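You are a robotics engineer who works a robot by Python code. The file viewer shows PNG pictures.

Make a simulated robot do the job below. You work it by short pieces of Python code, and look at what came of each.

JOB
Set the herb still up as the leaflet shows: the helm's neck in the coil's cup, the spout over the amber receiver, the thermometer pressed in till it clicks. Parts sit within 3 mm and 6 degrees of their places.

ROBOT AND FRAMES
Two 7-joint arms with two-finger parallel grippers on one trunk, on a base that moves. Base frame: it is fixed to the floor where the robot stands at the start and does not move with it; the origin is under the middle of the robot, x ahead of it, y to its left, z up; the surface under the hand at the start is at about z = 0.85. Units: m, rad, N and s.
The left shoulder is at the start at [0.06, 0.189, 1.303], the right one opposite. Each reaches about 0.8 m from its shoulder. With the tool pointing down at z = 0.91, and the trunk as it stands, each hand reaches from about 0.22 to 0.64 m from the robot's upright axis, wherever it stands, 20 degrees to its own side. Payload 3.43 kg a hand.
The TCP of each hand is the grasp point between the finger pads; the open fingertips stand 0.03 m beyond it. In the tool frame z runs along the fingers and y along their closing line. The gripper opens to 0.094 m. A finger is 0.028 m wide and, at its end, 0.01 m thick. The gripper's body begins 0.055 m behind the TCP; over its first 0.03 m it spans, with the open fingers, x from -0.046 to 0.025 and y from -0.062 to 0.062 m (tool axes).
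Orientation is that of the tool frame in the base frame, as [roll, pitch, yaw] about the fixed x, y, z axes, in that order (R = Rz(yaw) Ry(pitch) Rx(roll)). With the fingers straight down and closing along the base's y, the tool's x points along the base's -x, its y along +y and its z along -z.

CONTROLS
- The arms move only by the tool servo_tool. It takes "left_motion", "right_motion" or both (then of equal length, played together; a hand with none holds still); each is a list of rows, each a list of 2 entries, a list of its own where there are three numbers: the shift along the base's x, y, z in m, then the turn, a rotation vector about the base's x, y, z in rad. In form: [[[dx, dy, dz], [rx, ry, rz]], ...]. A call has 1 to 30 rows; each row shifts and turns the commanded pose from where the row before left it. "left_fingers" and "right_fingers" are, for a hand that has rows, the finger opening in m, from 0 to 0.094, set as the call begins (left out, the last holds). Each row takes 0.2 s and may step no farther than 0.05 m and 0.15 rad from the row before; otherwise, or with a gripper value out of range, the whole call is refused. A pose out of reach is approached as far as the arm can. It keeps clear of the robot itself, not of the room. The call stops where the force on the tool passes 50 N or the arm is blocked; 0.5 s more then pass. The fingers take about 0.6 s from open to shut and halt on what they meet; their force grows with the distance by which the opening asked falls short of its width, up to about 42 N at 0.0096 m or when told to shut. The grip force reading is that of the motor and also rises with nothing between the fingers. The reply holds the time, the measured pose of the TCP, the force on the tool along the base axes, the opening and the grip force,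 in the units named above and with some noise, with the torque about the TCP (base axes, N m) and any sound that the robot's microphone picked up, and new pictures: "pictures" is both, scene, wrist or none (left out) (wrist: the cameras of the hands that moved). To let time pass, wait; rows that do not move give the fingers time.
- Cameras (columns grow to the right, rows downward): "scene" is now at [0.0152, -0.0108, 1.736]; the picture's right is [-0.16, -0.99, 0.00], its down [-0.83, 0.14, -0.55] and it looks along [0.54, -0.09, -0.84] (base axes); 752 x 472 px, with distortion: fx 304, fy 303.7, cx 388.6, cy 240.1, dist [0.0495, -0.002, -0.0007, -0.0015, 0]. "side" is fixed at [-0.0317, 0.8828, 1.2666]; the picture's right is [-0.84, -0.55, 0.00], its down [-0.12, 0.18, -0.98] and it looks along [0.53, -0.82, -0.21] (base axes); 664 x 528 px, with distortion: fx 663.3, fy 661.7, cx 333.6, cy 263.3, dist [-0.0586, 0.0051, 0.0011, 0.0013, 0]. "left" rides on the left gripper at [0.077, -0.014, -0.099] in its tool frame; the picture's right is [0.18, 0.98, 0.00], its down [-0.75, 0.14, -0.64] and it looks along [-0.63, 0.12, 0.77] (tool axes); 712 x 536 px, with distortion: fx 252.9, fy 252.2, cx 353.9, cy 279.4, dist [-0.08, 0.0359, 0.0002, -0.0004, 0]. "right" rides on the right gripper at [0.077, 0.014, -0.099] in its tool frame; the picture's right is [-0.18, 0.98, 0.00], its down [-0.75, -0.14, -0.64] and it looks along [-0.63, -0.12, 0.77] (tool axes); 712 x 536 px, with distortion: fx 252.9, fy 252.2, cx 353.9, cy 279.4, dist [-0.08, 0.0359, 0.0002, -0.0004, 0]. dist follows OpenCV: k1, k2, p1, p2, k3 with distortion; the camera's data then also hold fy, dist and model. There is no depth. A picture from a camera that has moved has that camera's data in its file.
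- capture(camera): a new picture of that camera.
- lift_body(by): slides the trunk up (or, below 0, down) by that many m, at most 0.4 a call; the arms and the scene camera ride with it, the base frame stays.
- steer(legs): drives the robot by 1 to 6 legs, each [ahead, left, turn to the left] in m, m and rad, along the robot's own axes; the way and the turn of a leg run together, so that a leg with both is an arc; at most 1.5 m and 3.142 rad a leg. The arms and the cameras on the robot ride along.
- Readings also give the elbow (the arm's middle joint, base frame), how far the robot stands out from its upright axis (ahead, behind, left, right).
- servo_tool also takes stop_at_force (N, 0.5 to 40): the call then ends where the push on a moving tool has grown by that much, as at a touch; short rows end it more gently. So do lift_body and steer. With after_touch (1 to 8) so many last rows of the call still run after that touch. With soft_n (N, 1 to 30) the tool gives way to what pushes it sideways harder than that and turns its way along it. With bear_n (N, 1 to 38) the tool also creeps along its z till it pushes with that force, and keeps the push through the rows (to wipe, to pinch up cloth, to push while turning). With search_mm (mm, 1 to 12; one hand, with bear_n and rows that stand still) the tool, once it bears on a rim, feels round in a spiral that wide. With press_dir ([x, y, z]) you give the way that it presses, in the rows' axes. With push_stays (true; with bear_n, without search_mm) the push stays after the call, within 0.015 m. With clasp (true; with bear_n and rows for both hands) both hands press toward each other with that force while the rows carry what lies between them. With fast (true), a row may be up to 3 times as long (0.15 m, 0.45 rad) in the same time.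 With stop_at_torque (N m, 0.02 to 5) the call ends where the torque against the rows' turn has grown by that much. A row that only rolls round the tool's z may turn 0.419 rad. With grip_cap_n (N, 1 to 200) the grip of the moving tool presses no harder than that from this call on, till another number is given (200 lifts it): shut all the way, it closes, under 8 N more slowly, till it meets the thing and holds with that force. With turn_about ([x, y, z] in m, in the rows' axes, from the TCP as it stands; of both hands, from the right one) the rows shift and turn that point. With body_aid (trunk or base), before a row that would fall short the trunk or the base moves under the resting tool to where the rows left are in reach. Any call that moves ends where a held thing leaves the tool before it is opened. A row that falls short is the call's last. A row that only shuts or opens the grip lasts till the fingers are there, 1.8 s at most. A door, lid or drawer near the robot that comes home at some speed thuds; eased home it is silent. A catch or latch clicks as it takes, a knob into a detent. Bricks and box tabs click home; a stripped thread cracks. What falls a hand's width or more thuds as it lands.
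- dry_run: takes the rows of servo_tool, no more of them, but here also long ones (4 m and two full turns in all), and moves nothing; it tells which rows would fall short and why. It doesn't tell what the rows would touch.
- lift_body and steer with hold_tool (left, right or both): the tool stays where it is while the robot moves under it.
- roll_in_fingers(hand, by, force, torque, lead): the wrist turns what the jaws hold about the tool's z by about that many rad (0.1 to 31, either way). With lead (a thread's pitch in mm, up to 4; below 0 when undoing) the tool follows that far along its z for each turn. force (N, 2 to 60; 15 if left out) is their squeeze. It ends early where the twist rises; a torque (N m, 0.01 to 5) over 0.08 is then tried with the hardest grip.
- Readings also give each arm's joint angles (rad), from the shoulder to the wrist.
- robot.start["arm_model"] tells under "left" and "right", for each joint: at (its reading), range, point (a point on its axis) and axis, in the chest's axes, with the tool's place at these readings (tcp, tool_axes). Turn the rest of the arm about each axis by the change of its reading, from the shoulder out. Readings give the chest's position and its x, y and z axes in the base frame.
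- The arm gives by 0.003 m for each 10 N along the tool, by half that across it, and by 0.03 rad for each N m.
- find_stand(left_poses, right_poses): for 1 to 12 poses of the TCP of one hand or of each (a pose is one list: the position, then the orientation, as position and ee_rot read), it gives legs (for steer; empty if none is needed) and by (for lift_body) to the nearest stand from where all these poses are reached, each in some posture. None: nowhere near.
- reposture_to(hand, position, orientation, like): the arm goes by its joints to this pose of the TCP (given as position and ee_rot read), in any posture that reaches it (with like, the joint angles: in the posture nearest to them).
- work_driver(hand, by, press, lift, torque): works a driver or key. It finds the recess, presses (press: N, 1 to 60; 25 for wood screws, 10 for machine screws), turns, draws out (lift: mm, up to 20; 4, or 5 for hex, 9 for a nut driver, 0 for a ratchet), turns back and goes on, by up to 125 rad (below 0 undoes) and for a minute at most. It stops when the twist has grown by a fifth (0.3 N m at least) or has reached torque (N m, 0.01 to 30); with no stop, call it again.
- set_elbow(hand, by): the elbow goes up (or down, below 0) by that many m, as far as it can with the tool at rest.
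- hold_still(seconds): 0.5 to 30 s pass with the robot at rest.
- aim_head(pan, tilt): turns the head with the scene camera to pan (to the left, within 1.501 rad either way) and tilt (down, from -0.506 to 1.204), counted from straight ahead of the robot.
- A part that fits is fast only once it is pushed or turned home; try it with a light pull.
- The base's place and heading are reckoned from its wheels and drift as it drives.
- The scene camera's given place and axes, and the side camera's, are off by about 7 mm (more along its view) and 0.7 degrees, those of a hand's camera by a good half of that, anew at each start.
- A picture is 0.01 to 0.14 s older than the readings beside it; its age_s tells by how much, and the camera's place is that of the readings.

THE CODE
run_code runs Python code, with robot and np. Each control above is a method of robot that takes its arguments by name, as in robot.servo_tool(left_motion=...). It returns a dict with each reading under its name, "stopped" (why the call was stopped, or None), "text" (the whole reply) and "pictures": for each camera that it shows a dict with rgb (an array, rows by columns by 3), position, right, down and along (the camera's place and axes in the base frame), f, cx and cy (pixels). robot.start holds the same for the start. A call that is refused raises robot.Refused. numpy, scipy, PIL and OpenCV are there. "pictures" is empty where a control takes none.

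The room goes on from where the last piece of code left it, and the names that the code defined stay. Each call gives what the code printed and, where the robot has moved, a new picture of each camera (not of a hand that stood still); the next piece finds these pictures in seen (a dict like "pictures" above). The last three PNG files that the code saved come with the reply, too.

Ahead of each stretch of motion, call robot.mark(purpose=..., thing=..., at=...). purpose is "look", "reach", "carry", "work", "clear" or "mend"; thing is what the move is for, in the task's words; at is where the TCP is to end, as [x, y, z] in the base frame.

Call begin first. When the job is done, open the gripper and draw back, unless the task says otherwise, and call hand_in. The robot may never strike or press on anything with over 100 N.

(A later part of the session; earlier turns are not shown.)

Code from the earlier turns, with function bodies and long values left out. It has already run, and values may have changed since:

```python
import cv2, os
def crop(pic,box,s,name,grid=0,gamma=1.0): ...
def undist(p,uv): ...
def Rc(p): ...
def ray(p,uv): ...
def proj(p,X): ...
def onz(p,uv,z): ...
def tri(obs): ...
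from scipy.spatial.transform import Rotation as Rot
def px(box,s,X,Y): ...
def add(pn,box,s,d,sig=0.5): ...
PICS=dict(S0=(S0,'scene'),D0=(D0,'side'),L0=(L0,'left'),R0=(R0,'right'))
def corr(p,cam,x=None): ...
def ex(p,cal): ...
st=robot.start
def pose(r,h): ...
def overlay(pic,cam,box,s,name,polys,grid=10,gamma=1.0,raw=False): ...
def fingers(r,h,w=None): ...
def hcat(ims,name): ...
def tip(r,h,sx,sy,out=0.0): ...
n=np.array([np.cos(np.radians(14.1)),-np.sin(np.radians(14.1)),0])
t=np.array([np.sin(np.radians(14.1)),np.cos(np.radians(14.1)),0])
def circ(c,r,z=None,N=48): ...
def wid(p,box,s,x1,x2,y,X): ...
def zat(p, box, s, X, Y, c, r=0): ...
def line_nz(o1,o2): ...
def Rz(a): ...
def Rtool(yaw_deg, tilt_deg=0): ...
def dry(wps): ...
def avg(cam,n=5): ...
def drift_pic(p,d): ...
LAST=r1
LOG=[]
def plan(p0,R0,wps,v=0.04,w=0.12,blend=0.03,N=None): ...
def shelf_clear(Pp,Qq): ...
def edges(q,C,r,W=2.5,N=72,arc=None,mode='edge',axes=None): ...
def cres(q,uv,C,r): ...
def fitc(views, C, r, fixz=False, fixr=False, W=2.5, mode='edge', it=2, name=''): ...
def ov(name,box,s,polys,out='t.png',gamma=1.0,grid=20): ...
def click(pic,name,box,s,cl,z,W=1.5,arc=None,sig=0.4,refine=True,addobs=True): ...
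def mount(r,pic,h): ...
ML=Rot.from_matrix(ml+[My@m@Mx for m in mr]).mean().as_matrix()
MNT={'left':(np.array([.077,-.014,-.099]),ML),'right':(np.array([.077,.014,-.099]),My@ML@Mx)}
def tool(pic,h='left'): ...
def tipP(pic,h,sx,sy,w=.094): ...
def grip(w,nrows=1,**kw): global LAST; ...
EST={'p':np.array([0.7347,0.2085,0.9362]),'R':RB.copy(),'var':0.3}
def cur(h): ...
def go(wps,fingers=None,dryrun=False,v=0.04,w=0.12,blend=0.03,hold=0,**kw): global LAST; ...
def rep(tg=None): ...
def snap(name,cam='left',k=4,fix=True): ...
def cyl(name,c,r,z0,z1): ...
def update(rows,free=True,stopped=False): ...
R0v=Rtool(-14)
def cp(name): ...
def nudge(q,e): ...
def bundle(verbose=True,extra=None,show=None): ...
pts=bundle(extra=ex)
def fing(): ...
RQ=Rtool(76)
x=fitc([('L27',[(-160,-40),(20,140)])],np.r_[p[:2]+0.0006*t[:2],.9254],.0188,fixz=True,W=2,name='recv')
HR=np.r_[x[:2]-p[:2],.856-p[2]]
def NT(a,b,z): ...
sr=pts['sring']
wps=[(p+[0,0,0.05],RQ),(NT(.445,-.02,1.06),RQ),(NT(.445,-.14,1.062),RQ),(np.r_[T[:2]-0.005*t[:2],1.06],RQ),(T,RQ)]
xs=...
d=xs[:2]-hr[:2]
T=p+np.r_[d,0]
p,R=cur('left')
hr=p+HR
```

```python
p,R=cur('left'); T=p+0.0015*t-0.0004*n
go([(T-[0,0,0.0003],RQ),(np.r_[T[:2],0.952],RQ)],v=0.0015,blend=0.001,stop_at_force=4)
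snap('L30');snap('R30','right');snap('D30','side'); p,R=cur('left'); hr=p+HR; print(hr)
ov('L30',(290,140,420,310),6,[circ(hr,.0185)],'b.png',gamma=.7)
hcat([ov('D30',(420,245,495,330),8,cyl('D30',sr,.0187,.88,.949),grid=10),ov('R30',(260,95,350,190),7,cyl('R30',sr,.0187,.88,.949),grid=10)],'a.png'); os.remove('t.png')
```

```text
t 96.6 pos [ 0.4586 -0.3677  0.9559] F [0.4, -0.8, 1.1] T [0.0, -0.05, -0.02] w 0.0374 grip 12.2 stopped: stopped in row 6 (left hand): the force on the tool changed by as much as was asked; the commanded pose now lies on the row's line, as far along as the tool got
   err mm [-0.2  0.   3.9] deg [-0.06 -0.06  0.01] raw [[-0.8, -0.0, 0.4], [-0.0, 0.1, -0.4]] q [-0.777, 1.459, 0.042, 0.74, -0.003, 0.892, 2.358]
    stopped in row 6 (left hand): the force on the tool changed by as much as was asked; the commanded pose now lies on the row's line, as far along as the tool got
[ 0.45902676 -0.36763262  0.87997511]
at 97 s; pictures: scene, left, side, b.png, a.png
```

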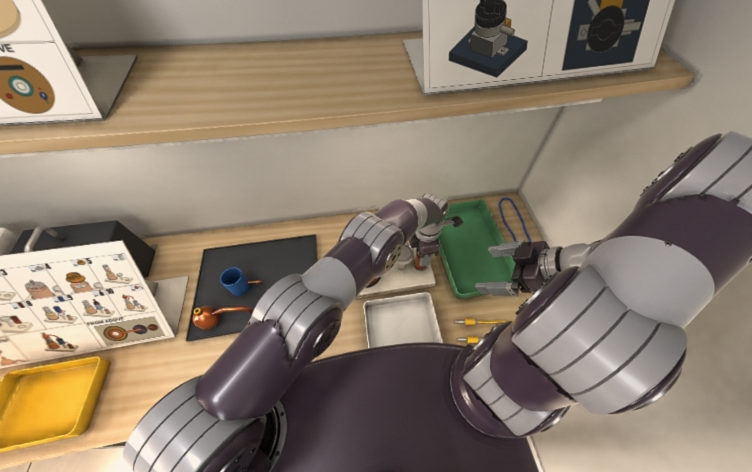

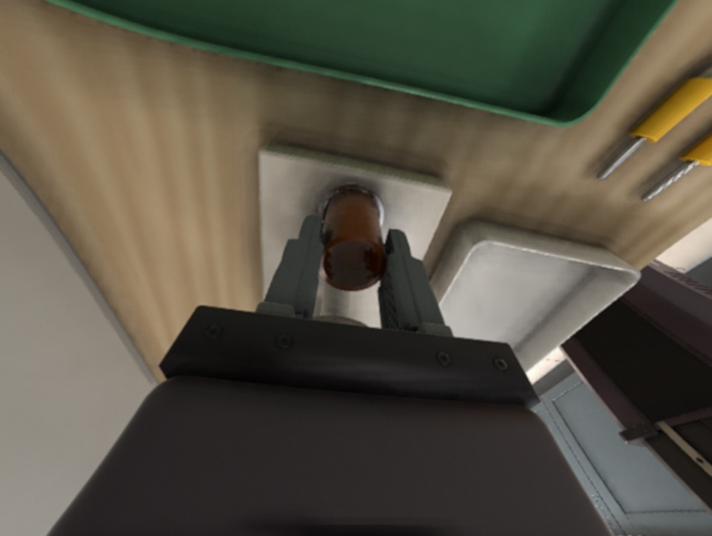

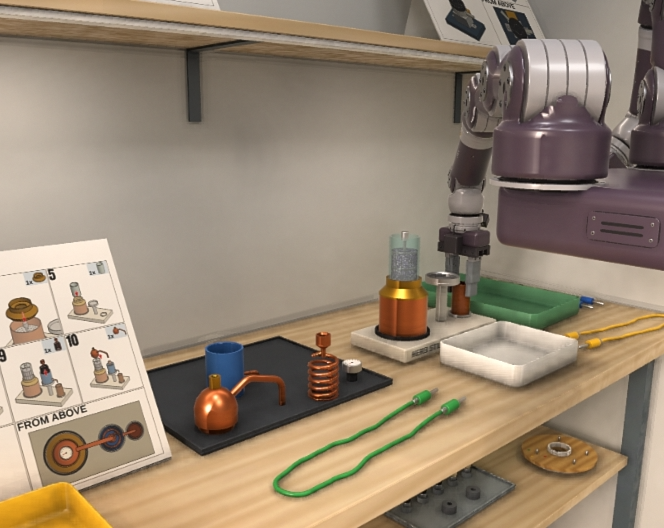

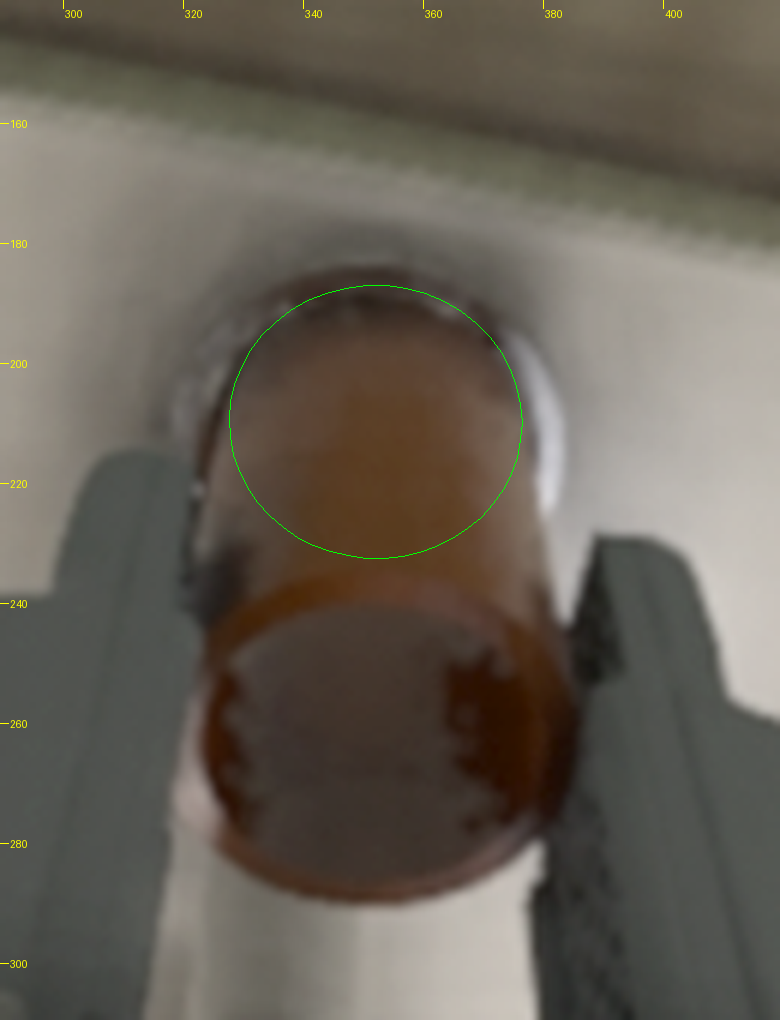

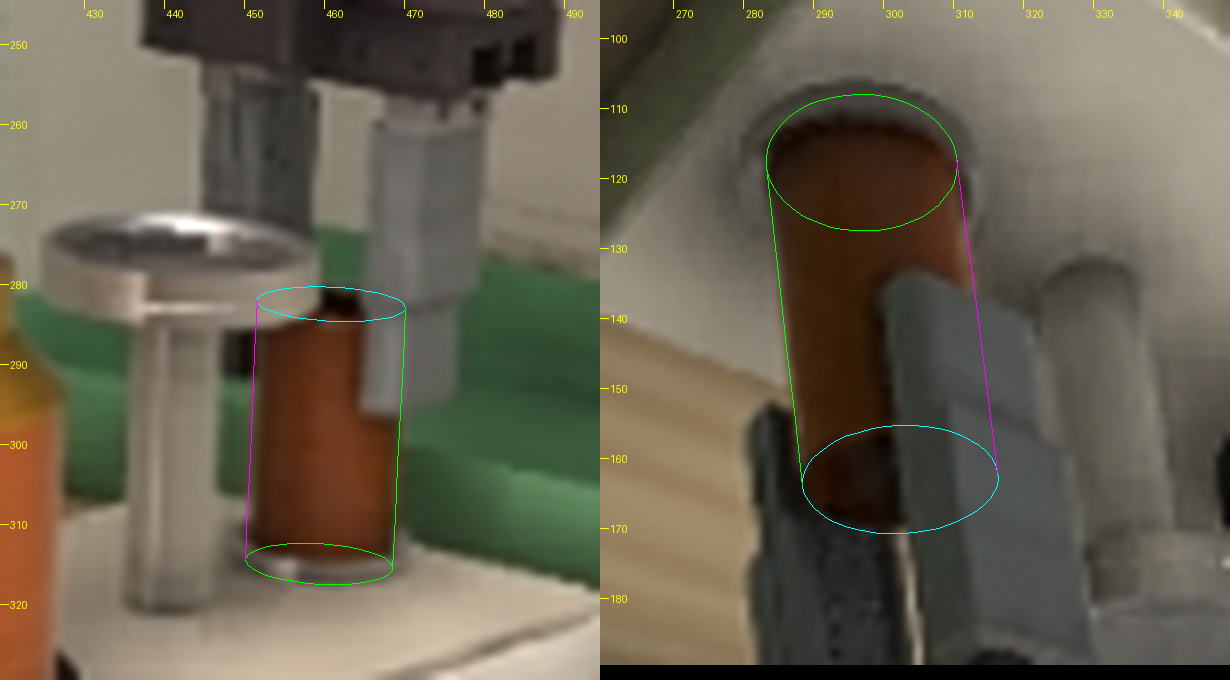

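```python
robot.mark(purpose="clear",thing="amber receiver",at=[0.4586,-0.3677,1.03])
grip(0.074)
bl=pts['blue']; p,R=cur('left')
robot.mark(purpose="reach",thing="blue cooler",at=[float(bl[0]),float(bl[1]),0.938])
wps=[(p+[0,0,0.075],RQ),(NT(.43,-.15,1.08),Rtool(50)),(NT(.43,0.0,1.08),Rtool(22)),(np.r_[bl[:2]-0.02*n[:2]-0.04*t[:2],1.03],R0v),(np.r_[bl[:2],0.99],R0v)]
go(wps,blend=0.03,hold=1)
snap('L31');snap('D31','side');snap('R31','right');snap('S31','scene')
ov('L31',(240,130,430,280),6.5,[circ(bl,.029),circ(bl,.029,.856)],'a.png',gamma=.8)
hcat([ov('D31',(420,255,495,330),8,cyl('D31',sr,.0187,.88,.949),grid=10),ov('R31',(260,95,350,190),6.3,cyl('R31',sr,.0187,.88,.949),grid=10)],'b.png'); os.remove('t.png')
```

```text
t 97.2 pos [ 0.4586 -0.3677  0.9559] F [0.1, -0.4, -0.2] T [0.0, -0.03, 0.01] w 0.0742 grip 0.0 stopped: None
t 102.5 pos [0.6245 0.1648 0.99  ] F [-0.1, 0.2, -0.4] T [0.0, -0.01, 0.01] w 0.0742 grip 0.1 stopped: None
   err mm [-0.2  0.4  0. ] deg [-0.02  0.04 -0.01] raw [[-1.5, 1.3, 0.1], [0.1, 1.6, 0.0]] q [0.38, 0.937, 0.356, 1.321, 0.002, 0.529, -0.374]
at 103 s; pictures: scene, left, side, a.png, b.png
```

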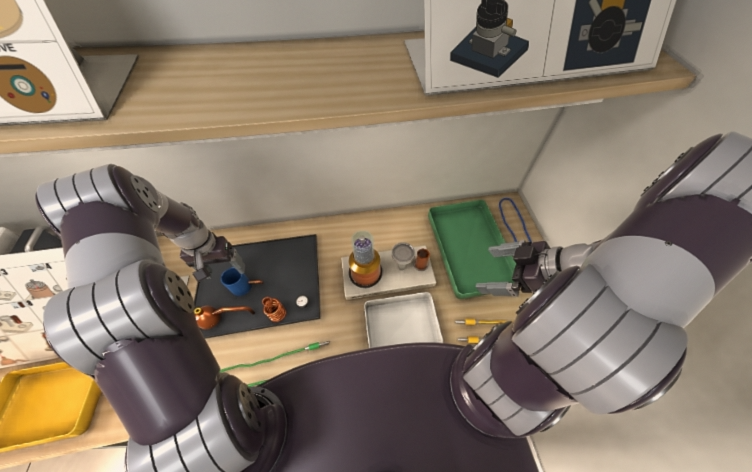

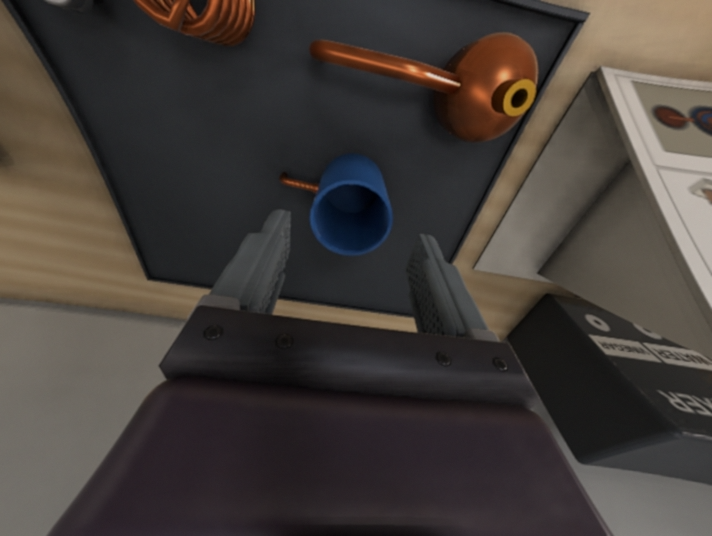

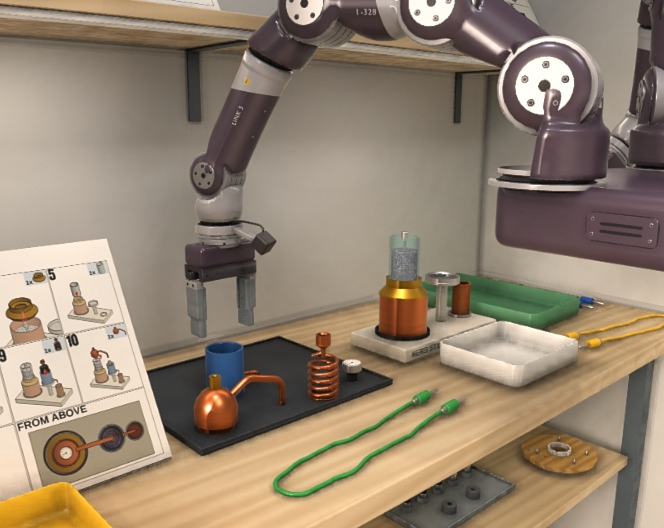

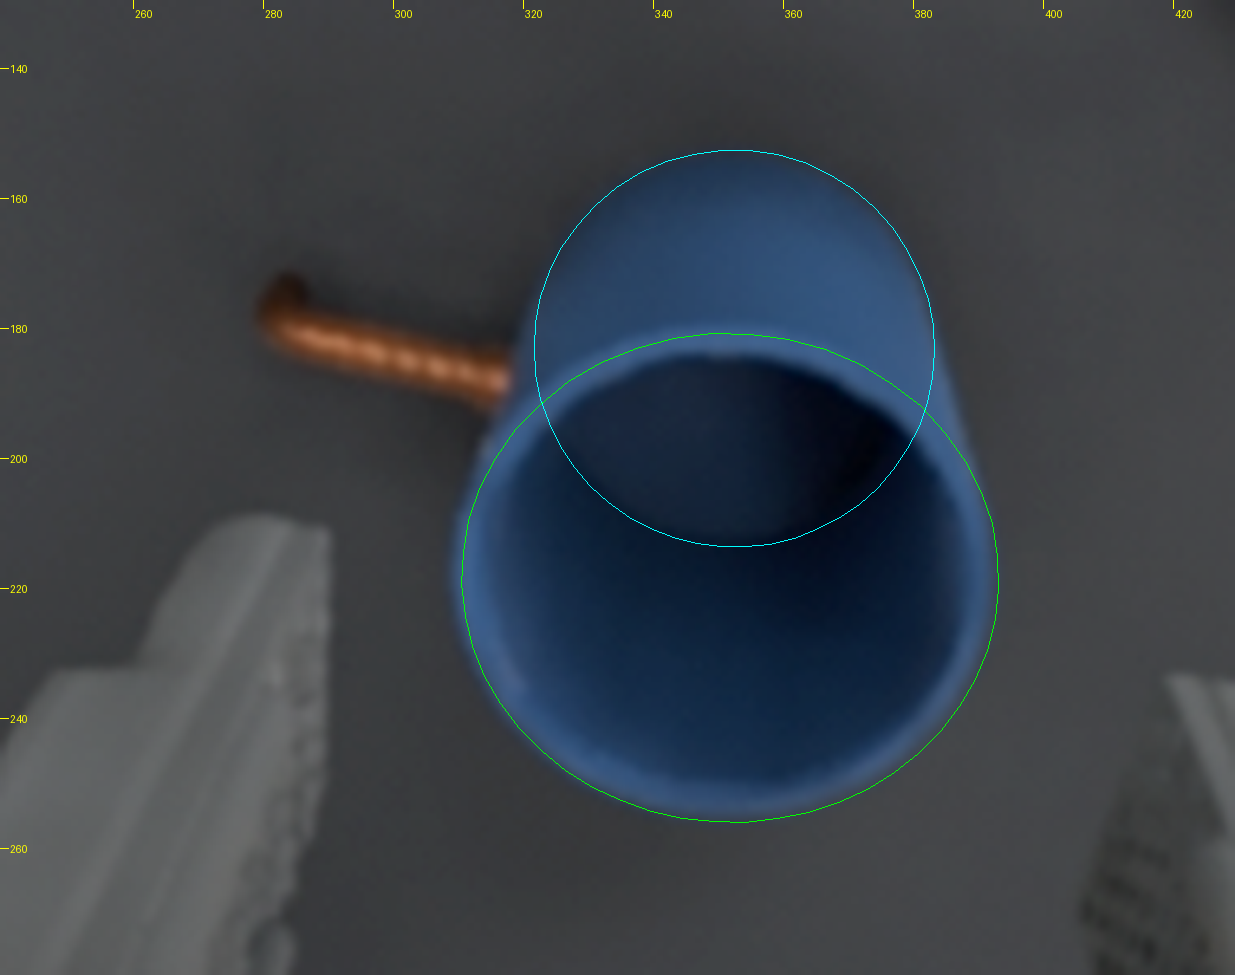

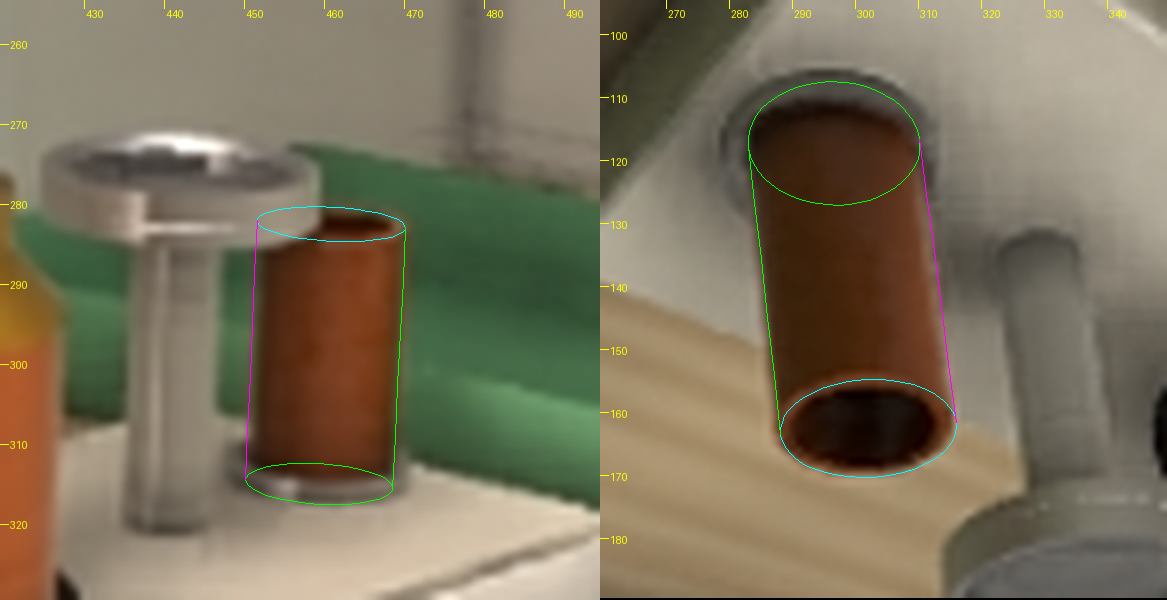

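```python
xb=click('L31','blue',(240,130),6.5,[(451,575),(718,322),(997,580),(730,817)],.9319)
G=np.r_[xb[:2],0.9385]
go([(G,R0v)],v=0.014)
snap('L32'); p,R=cur('left')
x=fitc([('L32',[(-70,40),(120,210)])],xb[:3],.0293,fixz=True,W=3,name='blue'); print((x[:3]-p)*1e3)
tipX,e=tri([(cp('L31'),px((240,130),6.5,288,290)),(cp('L7'),px((235,0),5,845,1014)),(cp('L5'),px((490,110),4.5,582,640))]); print('spout tip',tipX,e)
d=tipX[:2]-pts['blue'][:2]; print(np.linalg.norm(d),np.degrees(np.arctan2(d[1],d[0])))
d=pts['sring'][:2]-pts['stand'][:2]; print(np.linalg.norm(d),np.degrees(np.arctan2(d[1],d[0])))
d=pts['bFR'][:2]-pts['bFL'][:2]; print('base',np.degrees(np.arctan2(d[1],d[0])))
d=pts['mFR'][:2]-pts['mFL'][:2]; print('mat',np.degrees(np.arctan2(d[1],d[0])))
ov('L32',(240,140,440,310),6,[circ(x[:3],x[3]),circ(x[:3],x[3],.856),[tipX]],'a.png',gamma=.7)
```

```text
blue clicks [0.6238 0.1637 0.9319] 0.0586
   refined c [0.624  0.1637 0.9319] dia 0.0581 n 68 med px 0.1
t 104.1 pos [0.6243 0.1635 0.9385] F [-0.4, 0.2, 0.0] T [0.02, 0.01, -0.01] w 0.0742 grip 0.1 stopped: None
   err mm [ 0.2 -0.2  0. ] deg [-0.03  0.04 -0.  ] raw [[0.7, 0.1, 0.4], [1.2, -1.4, 0.0]] q [0.372, 1.079, 0.363, 1.223, 0.003, 0.48, -0.367]
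blue c [0.6239 0.1652 0.9319] dia 0.0553 n 38 med px 0.18
[-0.30749989  1.64490179 -6.64751793]
spout tip [0.60865652 0.10384771 0.86372014] [array([-0.1,  0.7]), array([-0.2,  0.3]), array([ 0.7, -0.6])]
0.06261640285663558 -104.9052062695441
0.06129529985006049 -105.27010954949444
base -104.84940695421275
mat -104.32942269343953
at 104 s; pictures: scene, left, side, a.png
```

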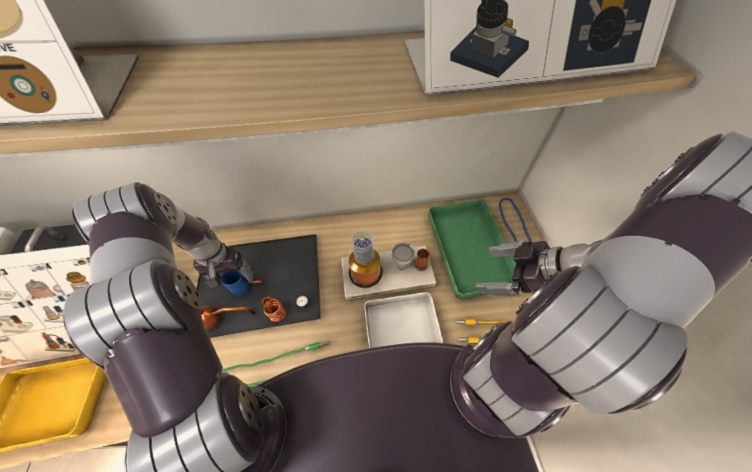

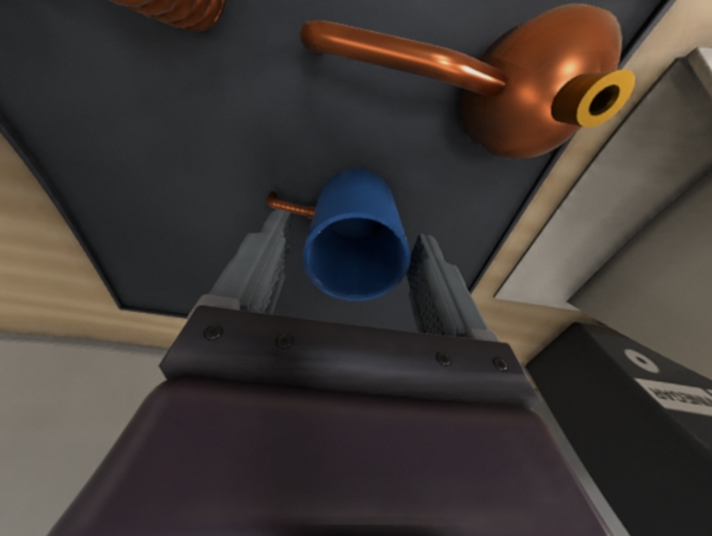

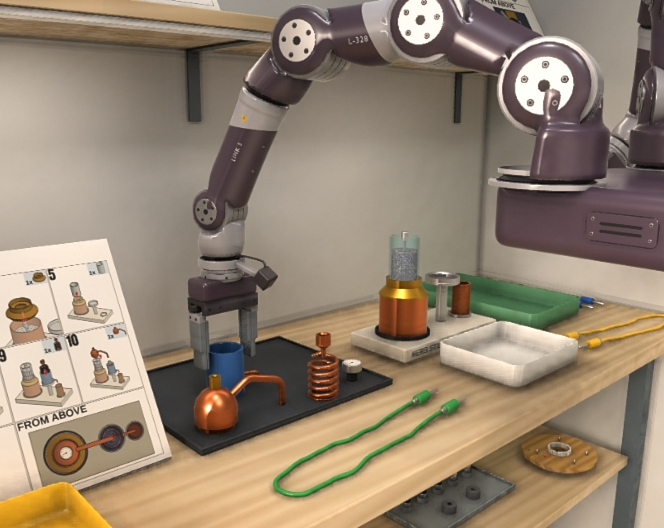

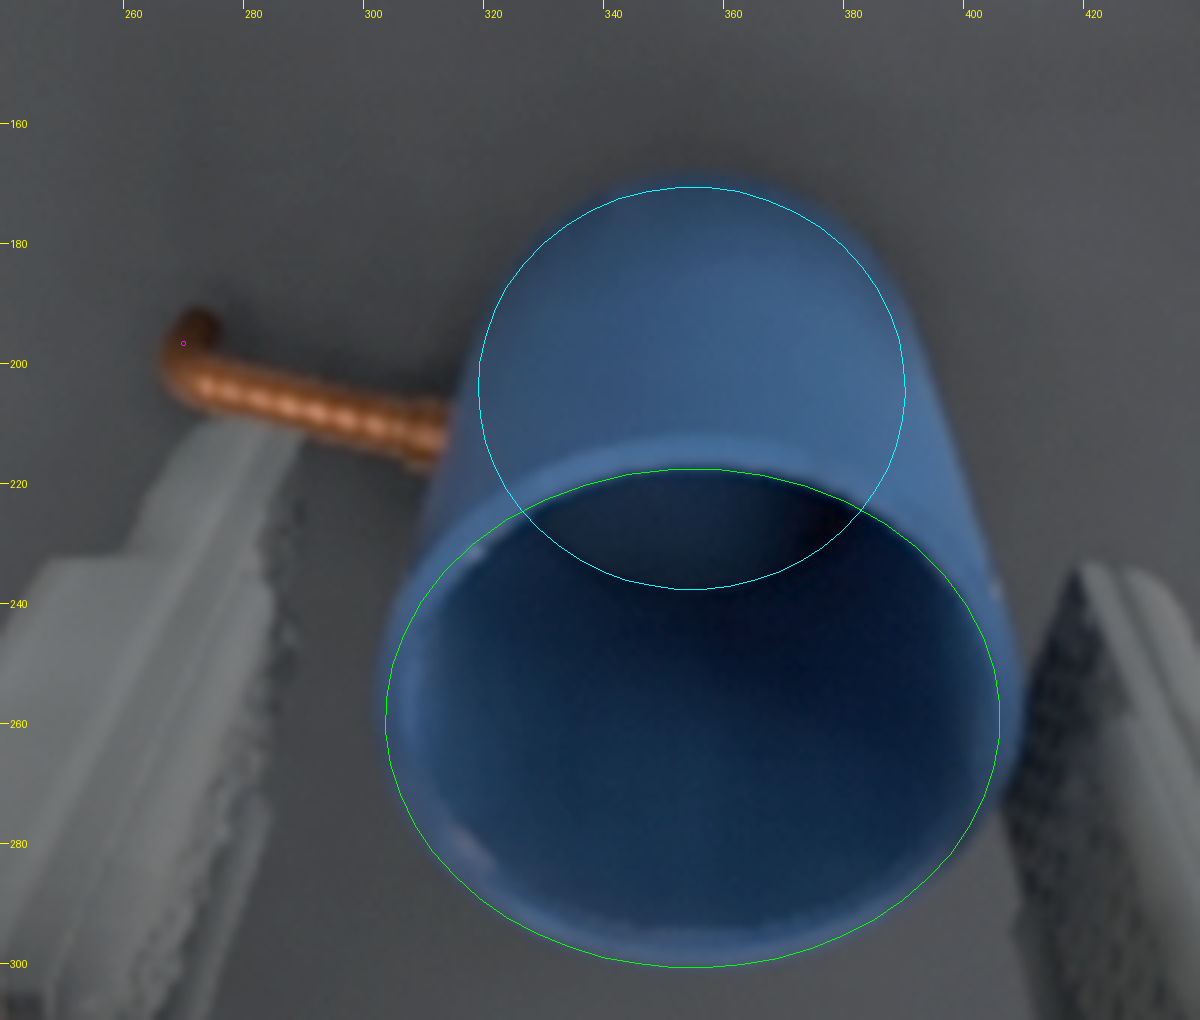

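```python
grip(0.0,grip_cap_n=20)
snap('L33'); p,R=cur('left')
assert 0.052<LAST['left_gripper_width']<0.062
x=click('L33','blue',(240,140),6,[(352,715),(675,432),(1003,715),(675,968)],.9319,W=2,arc=[(-70,40),(125,205)],addobs=False); print((x[:3]-p)*1e3)
AM=st['arm_model']['left']
def fk(q):
    p=np.array(AM['tcp']); R=np.array(AM['tool_axes']).T
    for i in range(6,-1,-1):
        a=np.array(AM['axis'][i]); Ri=Rot.from_rotvec(a/np.linalg.norm(a)*(q[i]-AM['at'][i])).as_matrix(); c_=np.array(AM['point'][i])
        p=c_+Ri@(p-c_); R=Ri@R
    return p,R
CH=np.mean([r_['chest position'] for r_ in LOG],0); CA=np.mean([r_['chest axes'] for r_ in LOG],0); print(CH,np.std([r_['chest position'] for r_ in LOG],0))
prev=None
for r_ in LOG:
    pf=CH+Rz(-0.2525)@fk(r_['left_joint angles'])[0]
    if prev is None or np.linalg.norm(pf-prev)>0.001: print(r_['t'],np.round(r_['left_position'],3),((np.array(r_['left_position'])-pf)*1e3).round(1),r_['trunk travel left (down, up)'][1])
    prev=pf
ov('L33',(240,140,440,310),6,[circ(x[:3],x[3]),circ(x[:3],x[3],.856)],'a.png',gamma=.7)
```

```text
t 105.7 pos [0.6243 0.1635 0.9385] F [0.4, -0.3, -0.2] T [0.01, -0.03, 0.04] w 0.0574 grip 20.4 stopped: None
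blue clicks [0.6223 0.1639 0.9319] 0.0583
   refined c [0.6226 0.1636 0.9319] dia 0.0579 n 37 med px 0.09
[-1.69436363  0.13805537 -6.64751793]
[ 0.06744186 -0.06053721  1.30513488] [0.00079599 0.00094279 0.00179585]
8.2 [0.729 0.207 1.   ] [ 1.5  2.  -1.7] 0.115
11.2 [0.735 0.21  0.936] [ 0.9  2.5 -2.7] 0.115
16.1 [ 0.498 -0.194  0.991] [ 0.5 -0.4 -1.9] 0.115
18.4 [ 0.498 -0.194  0.962] [ 0.8  0.7 -2.9] 0.113
20.2 [ 0.499 -0.196  0.96 ] [ 0.2 -0.5 -1.7] 0.113
24.6 [0.587 0.056 0.999] [-0.2  0.3 -2.6] 0.113
26.4 [0.588 0.058 0.905] [-1.3  1.  -2.2] 0.113
28.1 [0.587 0.057 0.905] [-1.9  1.5 -2.8] 0.113
30.8 [ 0.504 -0.194  1.015] [ 0.3  1.3 -3.7] 0.113
33.8 [ 0.504 -0.198  0.974] [ 0.5  0.6 -1.9] 0.113
35.1 [ 0.503 -0.197  0.974] [-0.4  0.4 -1.6] 0.113
38.2 [0.709 0.097 0.985] [ 2.3  0.8 -1.9] 0.113
40.6 [0.708 0.092 0.916] [ 0.4  2.3 -3.7] 0.113
42.0 [0.708 0.091 0.916] [-0.   1.9 -3.1] 0.113
45.3 [ 0.505 -0.197  1.034] [ 1.   1.3 -2.5] 0.113
47.7 [ 0.504 -0.196  1.008] [ 0.3  0.3 -1.6] 0.113
48.6 [ 0.504 -0.197  1.008] [ 0.4 -0.7 -1.6] 0.113
52.6 [0.646 0.244 1.006] [ 1.1  1.8 -1.6] 0.113
53.9 [0.648 0.246 0.952] [ 0.2  1.4 -3.1] 0.113
55.6 [0.698 0.207 0.992] [ 2.2  2.  -2.5] 0.113
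57.0 [0.697 0.205 0.95 ] [ 0.9  1.1 -3.9] 0.113
63.0 [ 0.503 -0.195  1.097] [ 1.1  0.1 -2.3] 0.113
65.7 [ 0.504 -0.198  1.07 ] [ 0.5 -0.8 -3.2] 0.113
68.5 [ 0.575 -0.013  1.025] [ 0.9  2.  -2.7] 0.113
70.2 [ 0.572 -0.009  0.974] [-0.4  2.9 -1.6] 0.113
72.2 [ 0.573 -0.011  0.974] [-0.4  2.1 -3.3] 0.113
74.9 [ 0.501 -0.195  1.192] [ 1.3  1.3 -1.8] 0.113
79.9 [ 0.501 -0.197  1.092] [ 1.  -0.  -2.9] 0.113
84.3 [ 0.7   -0.     0.989] [ 1.2  0.5 -3.4] 0.113
86.4 [ 0.7   -0.002  0.932] [ 0.   1.3 -2.6] 0.113
88.3 [ 0.7   -0.002  0.932] [ 1.3  1.7 -1.4] 0.113
92.7 [ 0.457 -0.364  0.978] [-0.5 -0.9  2.9] 0.113
94.8 [ 0.46  -0.369  0.959] [0.9 1.4 0.8] 0.11
96.6 [ 0.458 -0.368  0.956] [ 0.3 -0.1  2. ] 0.11
97.2 [ 0.457 -0.367  0.956] [ 0.2 -0.4  2.4] 0.11
102.5 [0.623 0.166 0.99 ] [-0.9  1.5  0.8] 0.11
104.1 [0.625 0.164 0.939] [0.5 2.6 1.1] 0.11
105.7 [0.625 0.163 0.939] [1.2 1.8 1.9] 0.11
at 106 s; pictures: scene, left, side, a.png
```

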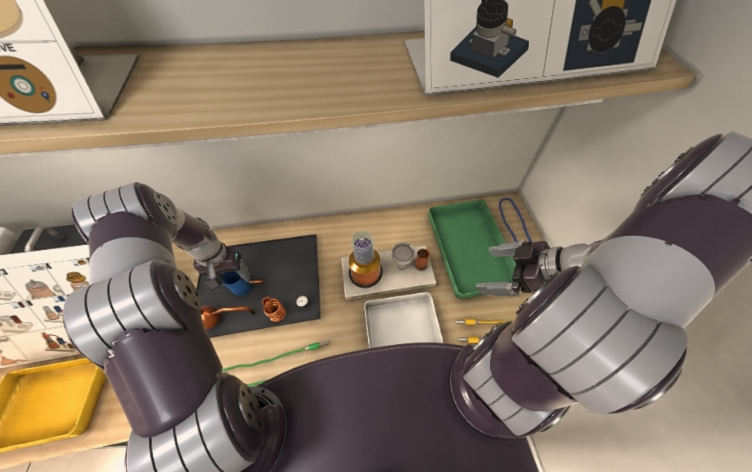

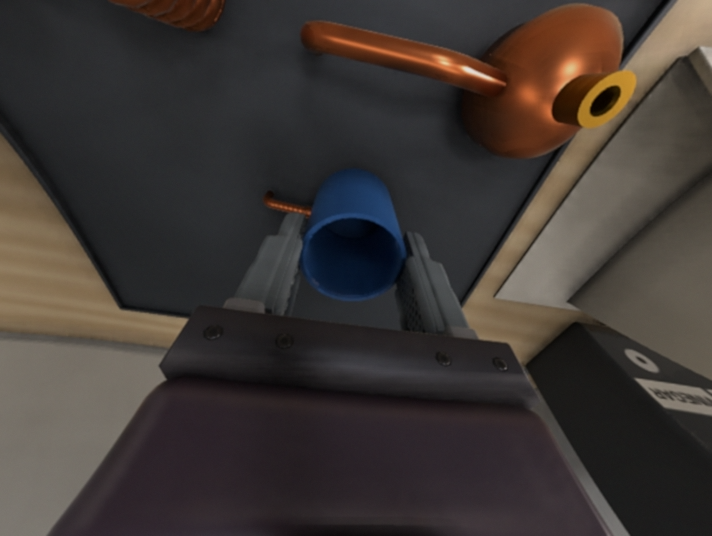

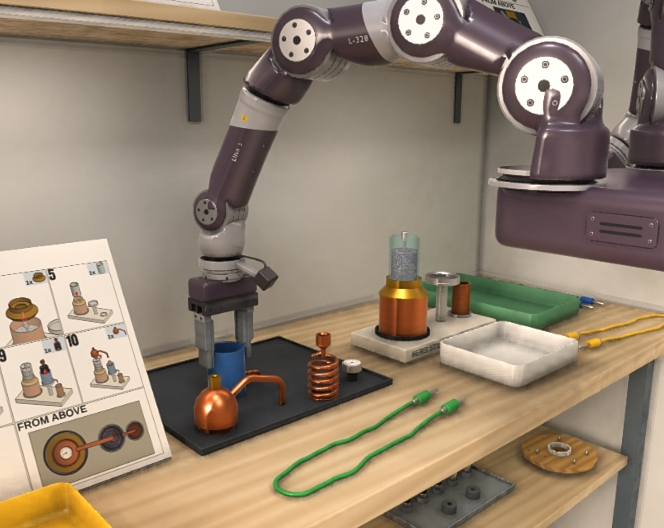

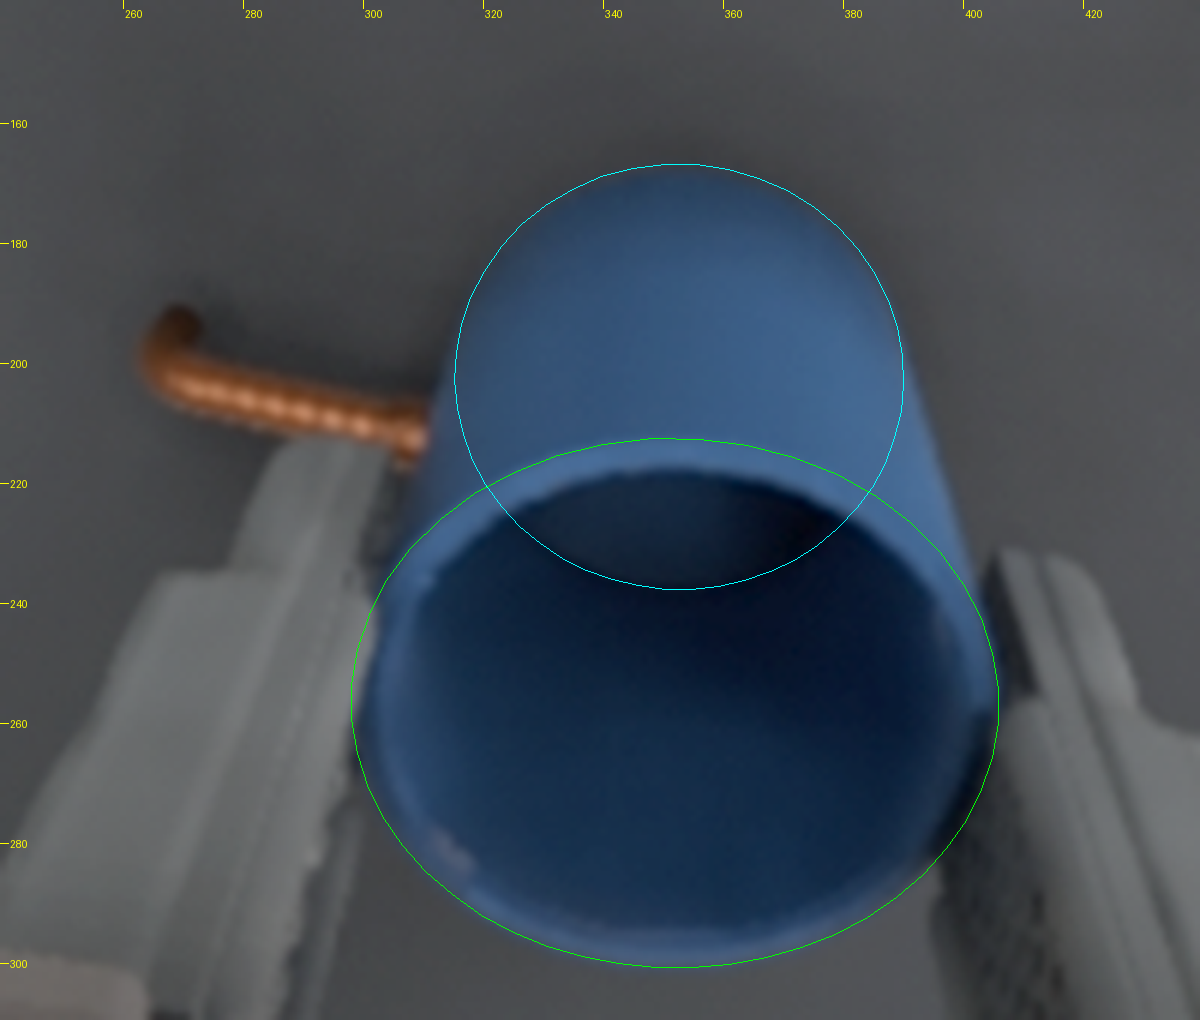

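```python
Xs=[];Ys=[]
for r_ in LOG:
    pf=CH+Rz(-0.2525)@fk(r_['left_joint angles'])[0]; Xs.append([1,pf[0]-.55,pf[1]]); Ys.append((np.array(r_['left_position'])-pf)[:2])
FB=np.linalg.lstsq(np.array(Xs),np.array(Ys),rcond=None)[0]; print(FB*1e3)
def fkxy(r_):
    pf=CH+Rz(-0.2525)@fk(r_['left_joint angles'])[0]; return pf[:2]+np.array([1,pf[0]-.55,pf[1]])@FB
def act():
    p=EST['p'].copy(); p1,p2=EST['raw']; m=(p1[:2]+p2[:2]+2*fkxy(LAST))/4
    p[:2]=p[:2]+0.85*(m-p[:2]); p[2]+=0.4*((p1[2]+p2[2])/2-p[2]); return p
def snap(name,cam='left',k=4):
    pic=avg(cam,k)
    if cam=='left':
        p,R=act(),EST['R']; pic['position']=p+R@MNT['left'][0]; pic['right'],pic['down'],pic['along']=(R@ML).T
    PICS[name]=(pic,cam); return pic
HC=np.r_[-0.0011*n[:2],.856-p[2]]
sd_=pts['stand']; T=np.r_[sd_[:2]-HC[:2],1.067]
wps=[(p+[0,0,0.09],R0v),(NT(.44,0.03,1.085),R0v),(NT(.44,-.16,1.085),R0v),(np.r_[T[:2],1.082],R0v),(T,R0v)]
robot.mark(purpose="carry",thing="blue cooler",at=[float(T[0]),float(T[1]),1.047])
go(wps,blend=0.035)
snap('L34');snap('R34','right');snap('D34','side'); p=act(); hc=p+HC; print('act-cmd',(p-EST['p'])*1e3)
ov('L34',(240,120,440,310),5.5,[circ(hc,.029),circ(sd_,.0345),circ(sd_,.031),circ(sr,.0187,.949)],'b.png',gamma=.7)
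hcat([ov('D34',(410,215,490,310),7.5,cyl('D34',hc,.029,hc[2],hc[2]+.075)+[circ(sd_,.0345)],grid=10),ov('R34',(275,145,385,255),6.5,cyl('R34',hc,.029,hc[2],hc[2]+.075)+[circ(sd_,.0345)],grid=10)],'a.png'); os.remove('t.png')
```

```text
[[ 0.25850799  1.08820715]
 [ 5.70045902  1.81944231]
 [-2.23953244  2.91151057]]
t 110.7 pos [ 0.4753 -0.3064  1.067 ] F [0.0, -0.7, -1.9] T [0.03, 0.01, -0.01] w 0.0574 grip 20.5 stopped: None
   err mm [-0.1  0.1  0. ] deg [-0.02  0.02  0.01] raw [[0.0, 1.5, -0.1], [-0.5, -0.4, 0.4]] q [-0.684, 0.944, 0.229, 1.14, 0.002, 0.826, 0.691]
act-cmd [-0.1862551  0.6506194  0.0550003]
at 111 s; pictures: scene, left, side, b.png, a.png
```

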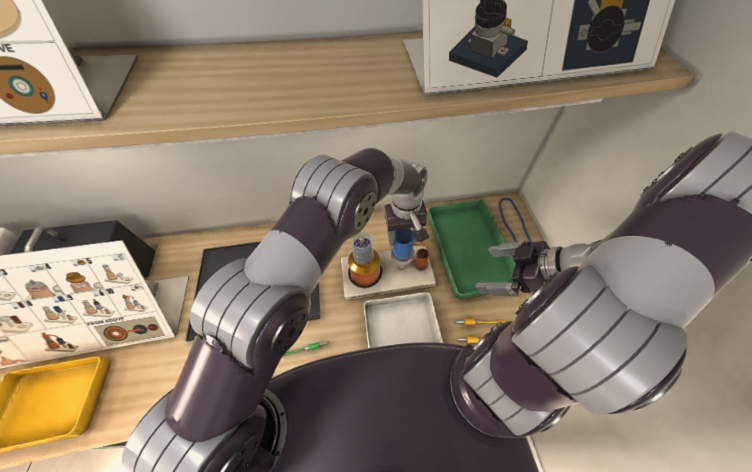

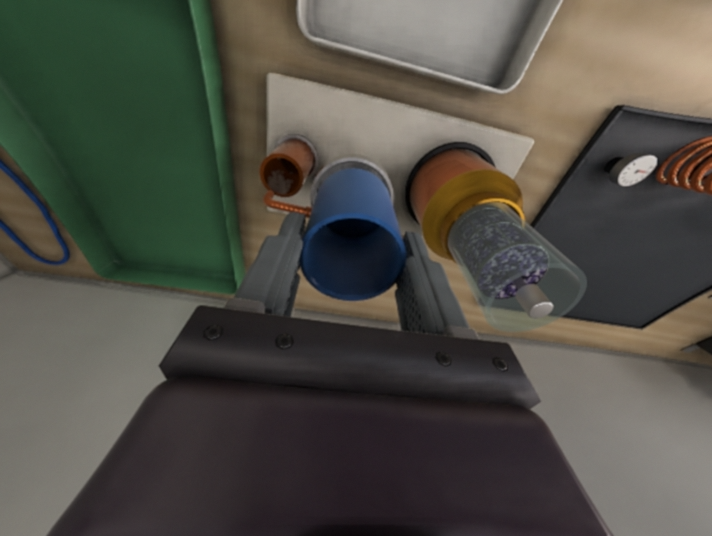

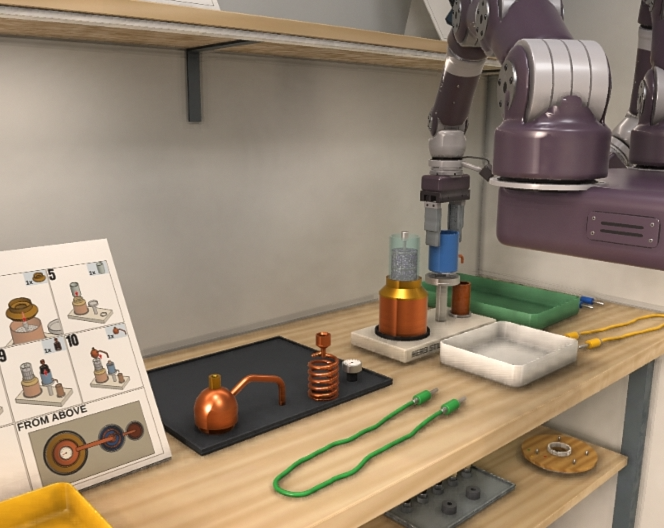

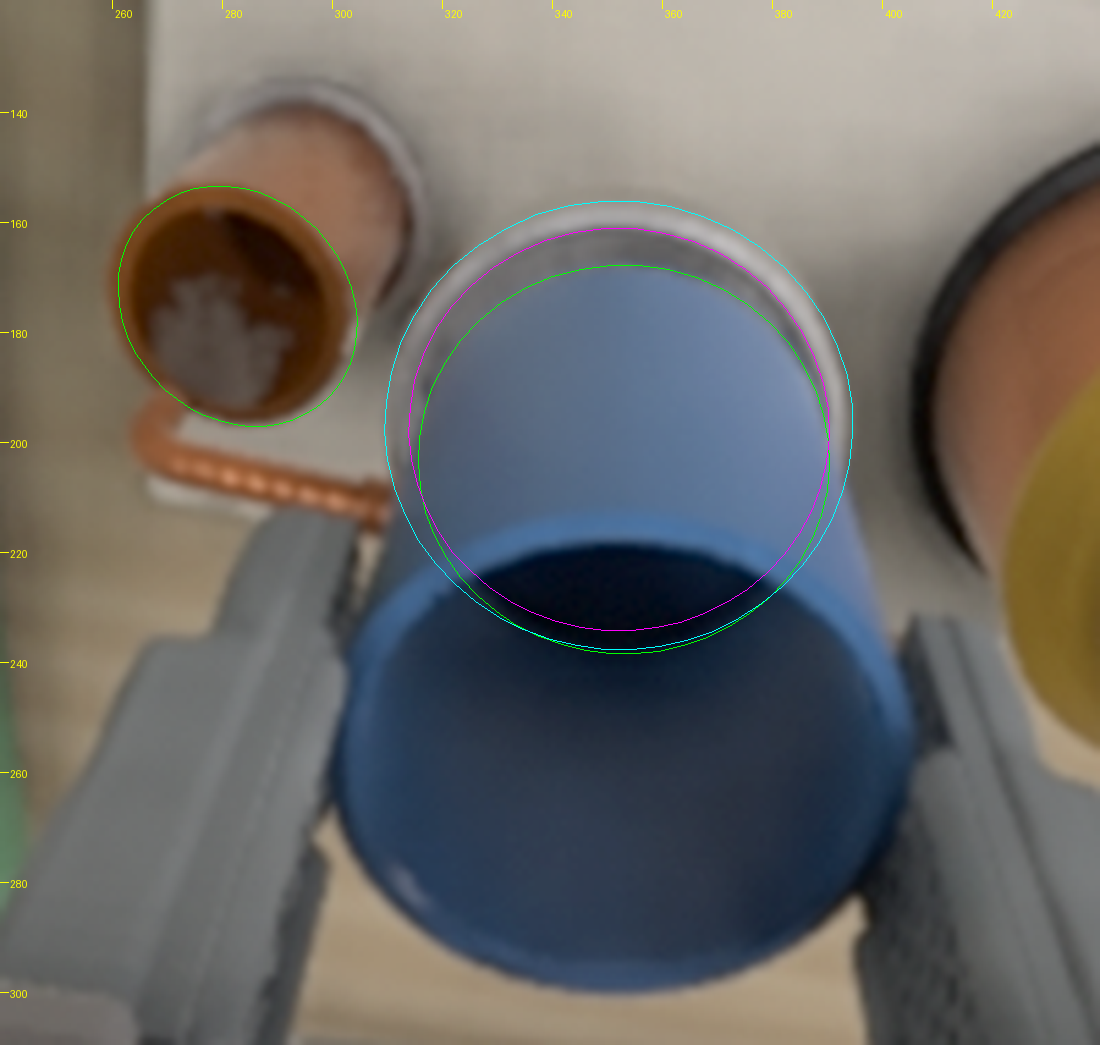

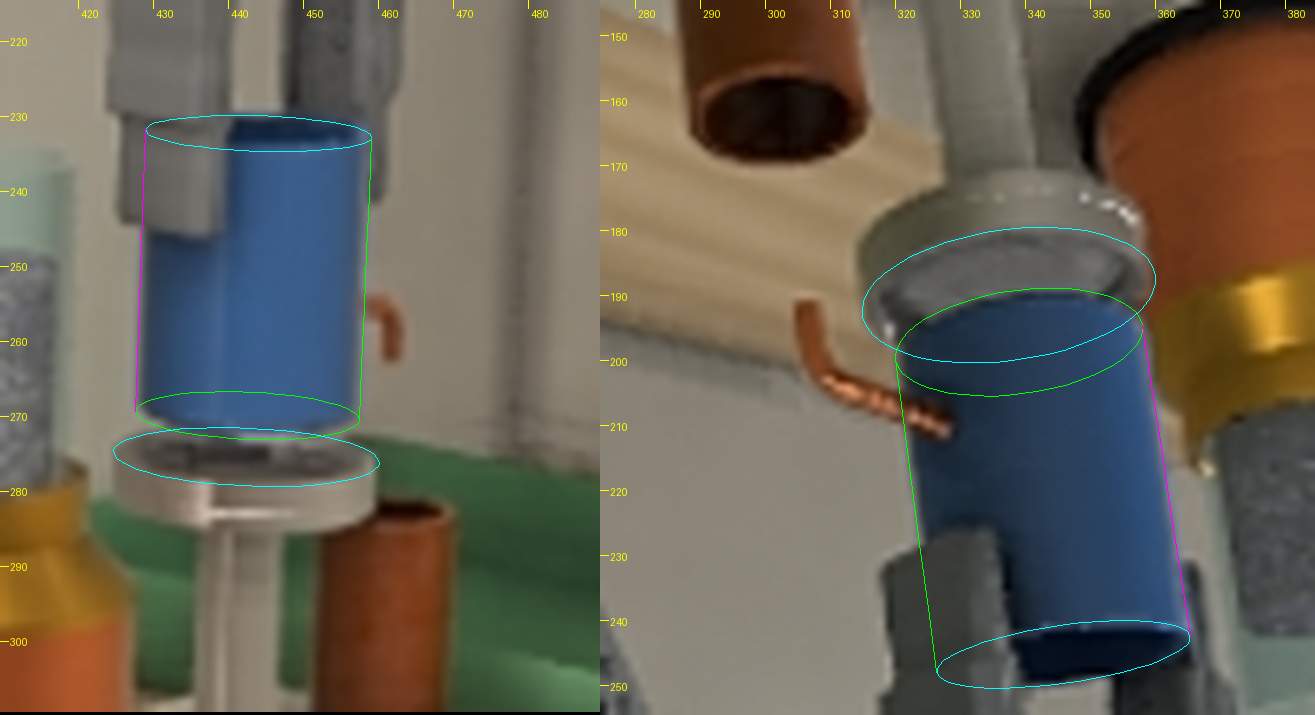

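```python
xs=fitc([('L34',[(80,250)])],sd_,.0327,fixz=True,W=2,mode='bright',name='dish rim mid')
xo=fitc([('L34',[(80,250)])],sd_,.0345,fixz=True,W=2,name='dish rim out')
print(hc, EST['p']+HC)
c_=0.5*(xs[:2]+sd_[:2]); T=c_-HC[:2]; print((T-EST['p'][:2])*1e3)
assert np.linalg.norm(T-EST['p'][:2])<0.002
go([(np.r_[T,1.061],R0v),(np.r_[T,1.040],R0v)],v=0.0035,blend=0.003,stop_at_force=4)
snap('L35');snap('R35','right');snap('D35','side'); p=act(); hc=p+HC; print(hc)
ov('L35',(240,120,440,310),5.5,[circ(hc,.029),circ(sd_,.0345)],'b.png',gamma=.7)
hcat([ov('D35',(410,215,490,310),7.5,[],grid=10),ov('R35',(275,145,385,255),6.5,[],grid=10)],'a.png'); os.remove('t.png')
```

```text
dish rim mid c [ 0.4739 -0.3066  0.9733] dia 0.0649 n 34 med px 0.1
dish rim out c [ 0.4747 -0.3068  0.9733] dia 0.0686 n 34 med px 0.18
[ 0.47400758 -0.30549113  0.9845394 ] [ 0.47419384 -0.30614174  0.9844844 ]
[-0.09324804 -0.29378142]
t 113.0 pos [ 0.4753 -0.3071  1.0478] F [-1.1, -0.7, 0.4] T [0.0, -0.03, -0.02] w 0.0574 grip 21.0 stopped: stopped in row 9 (left hand): the force on the tool changed by as much as was asked; the commanded pose now lies on the row's line, as far along as the tool got
   err mm [ 0.1 -0.4  7.8] deg [-0.03  0.02  0.02] raw [[0.8, -0.3, -0.3], [0.1, -1.9, 0.3]] q [-0.684, 0.995, 0.232, 1.107, 0.002, 0.805, 0.691]
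    stopped in row 9 (left hand): the force on the tool changed by as much as was asked; the commanded pose now lies on the row's line, as far along as the tool got
[ 0.47500339 -0.30747462  0.96526865]
at 113 s; pictures: scene, left, side, b.png, a.png
```

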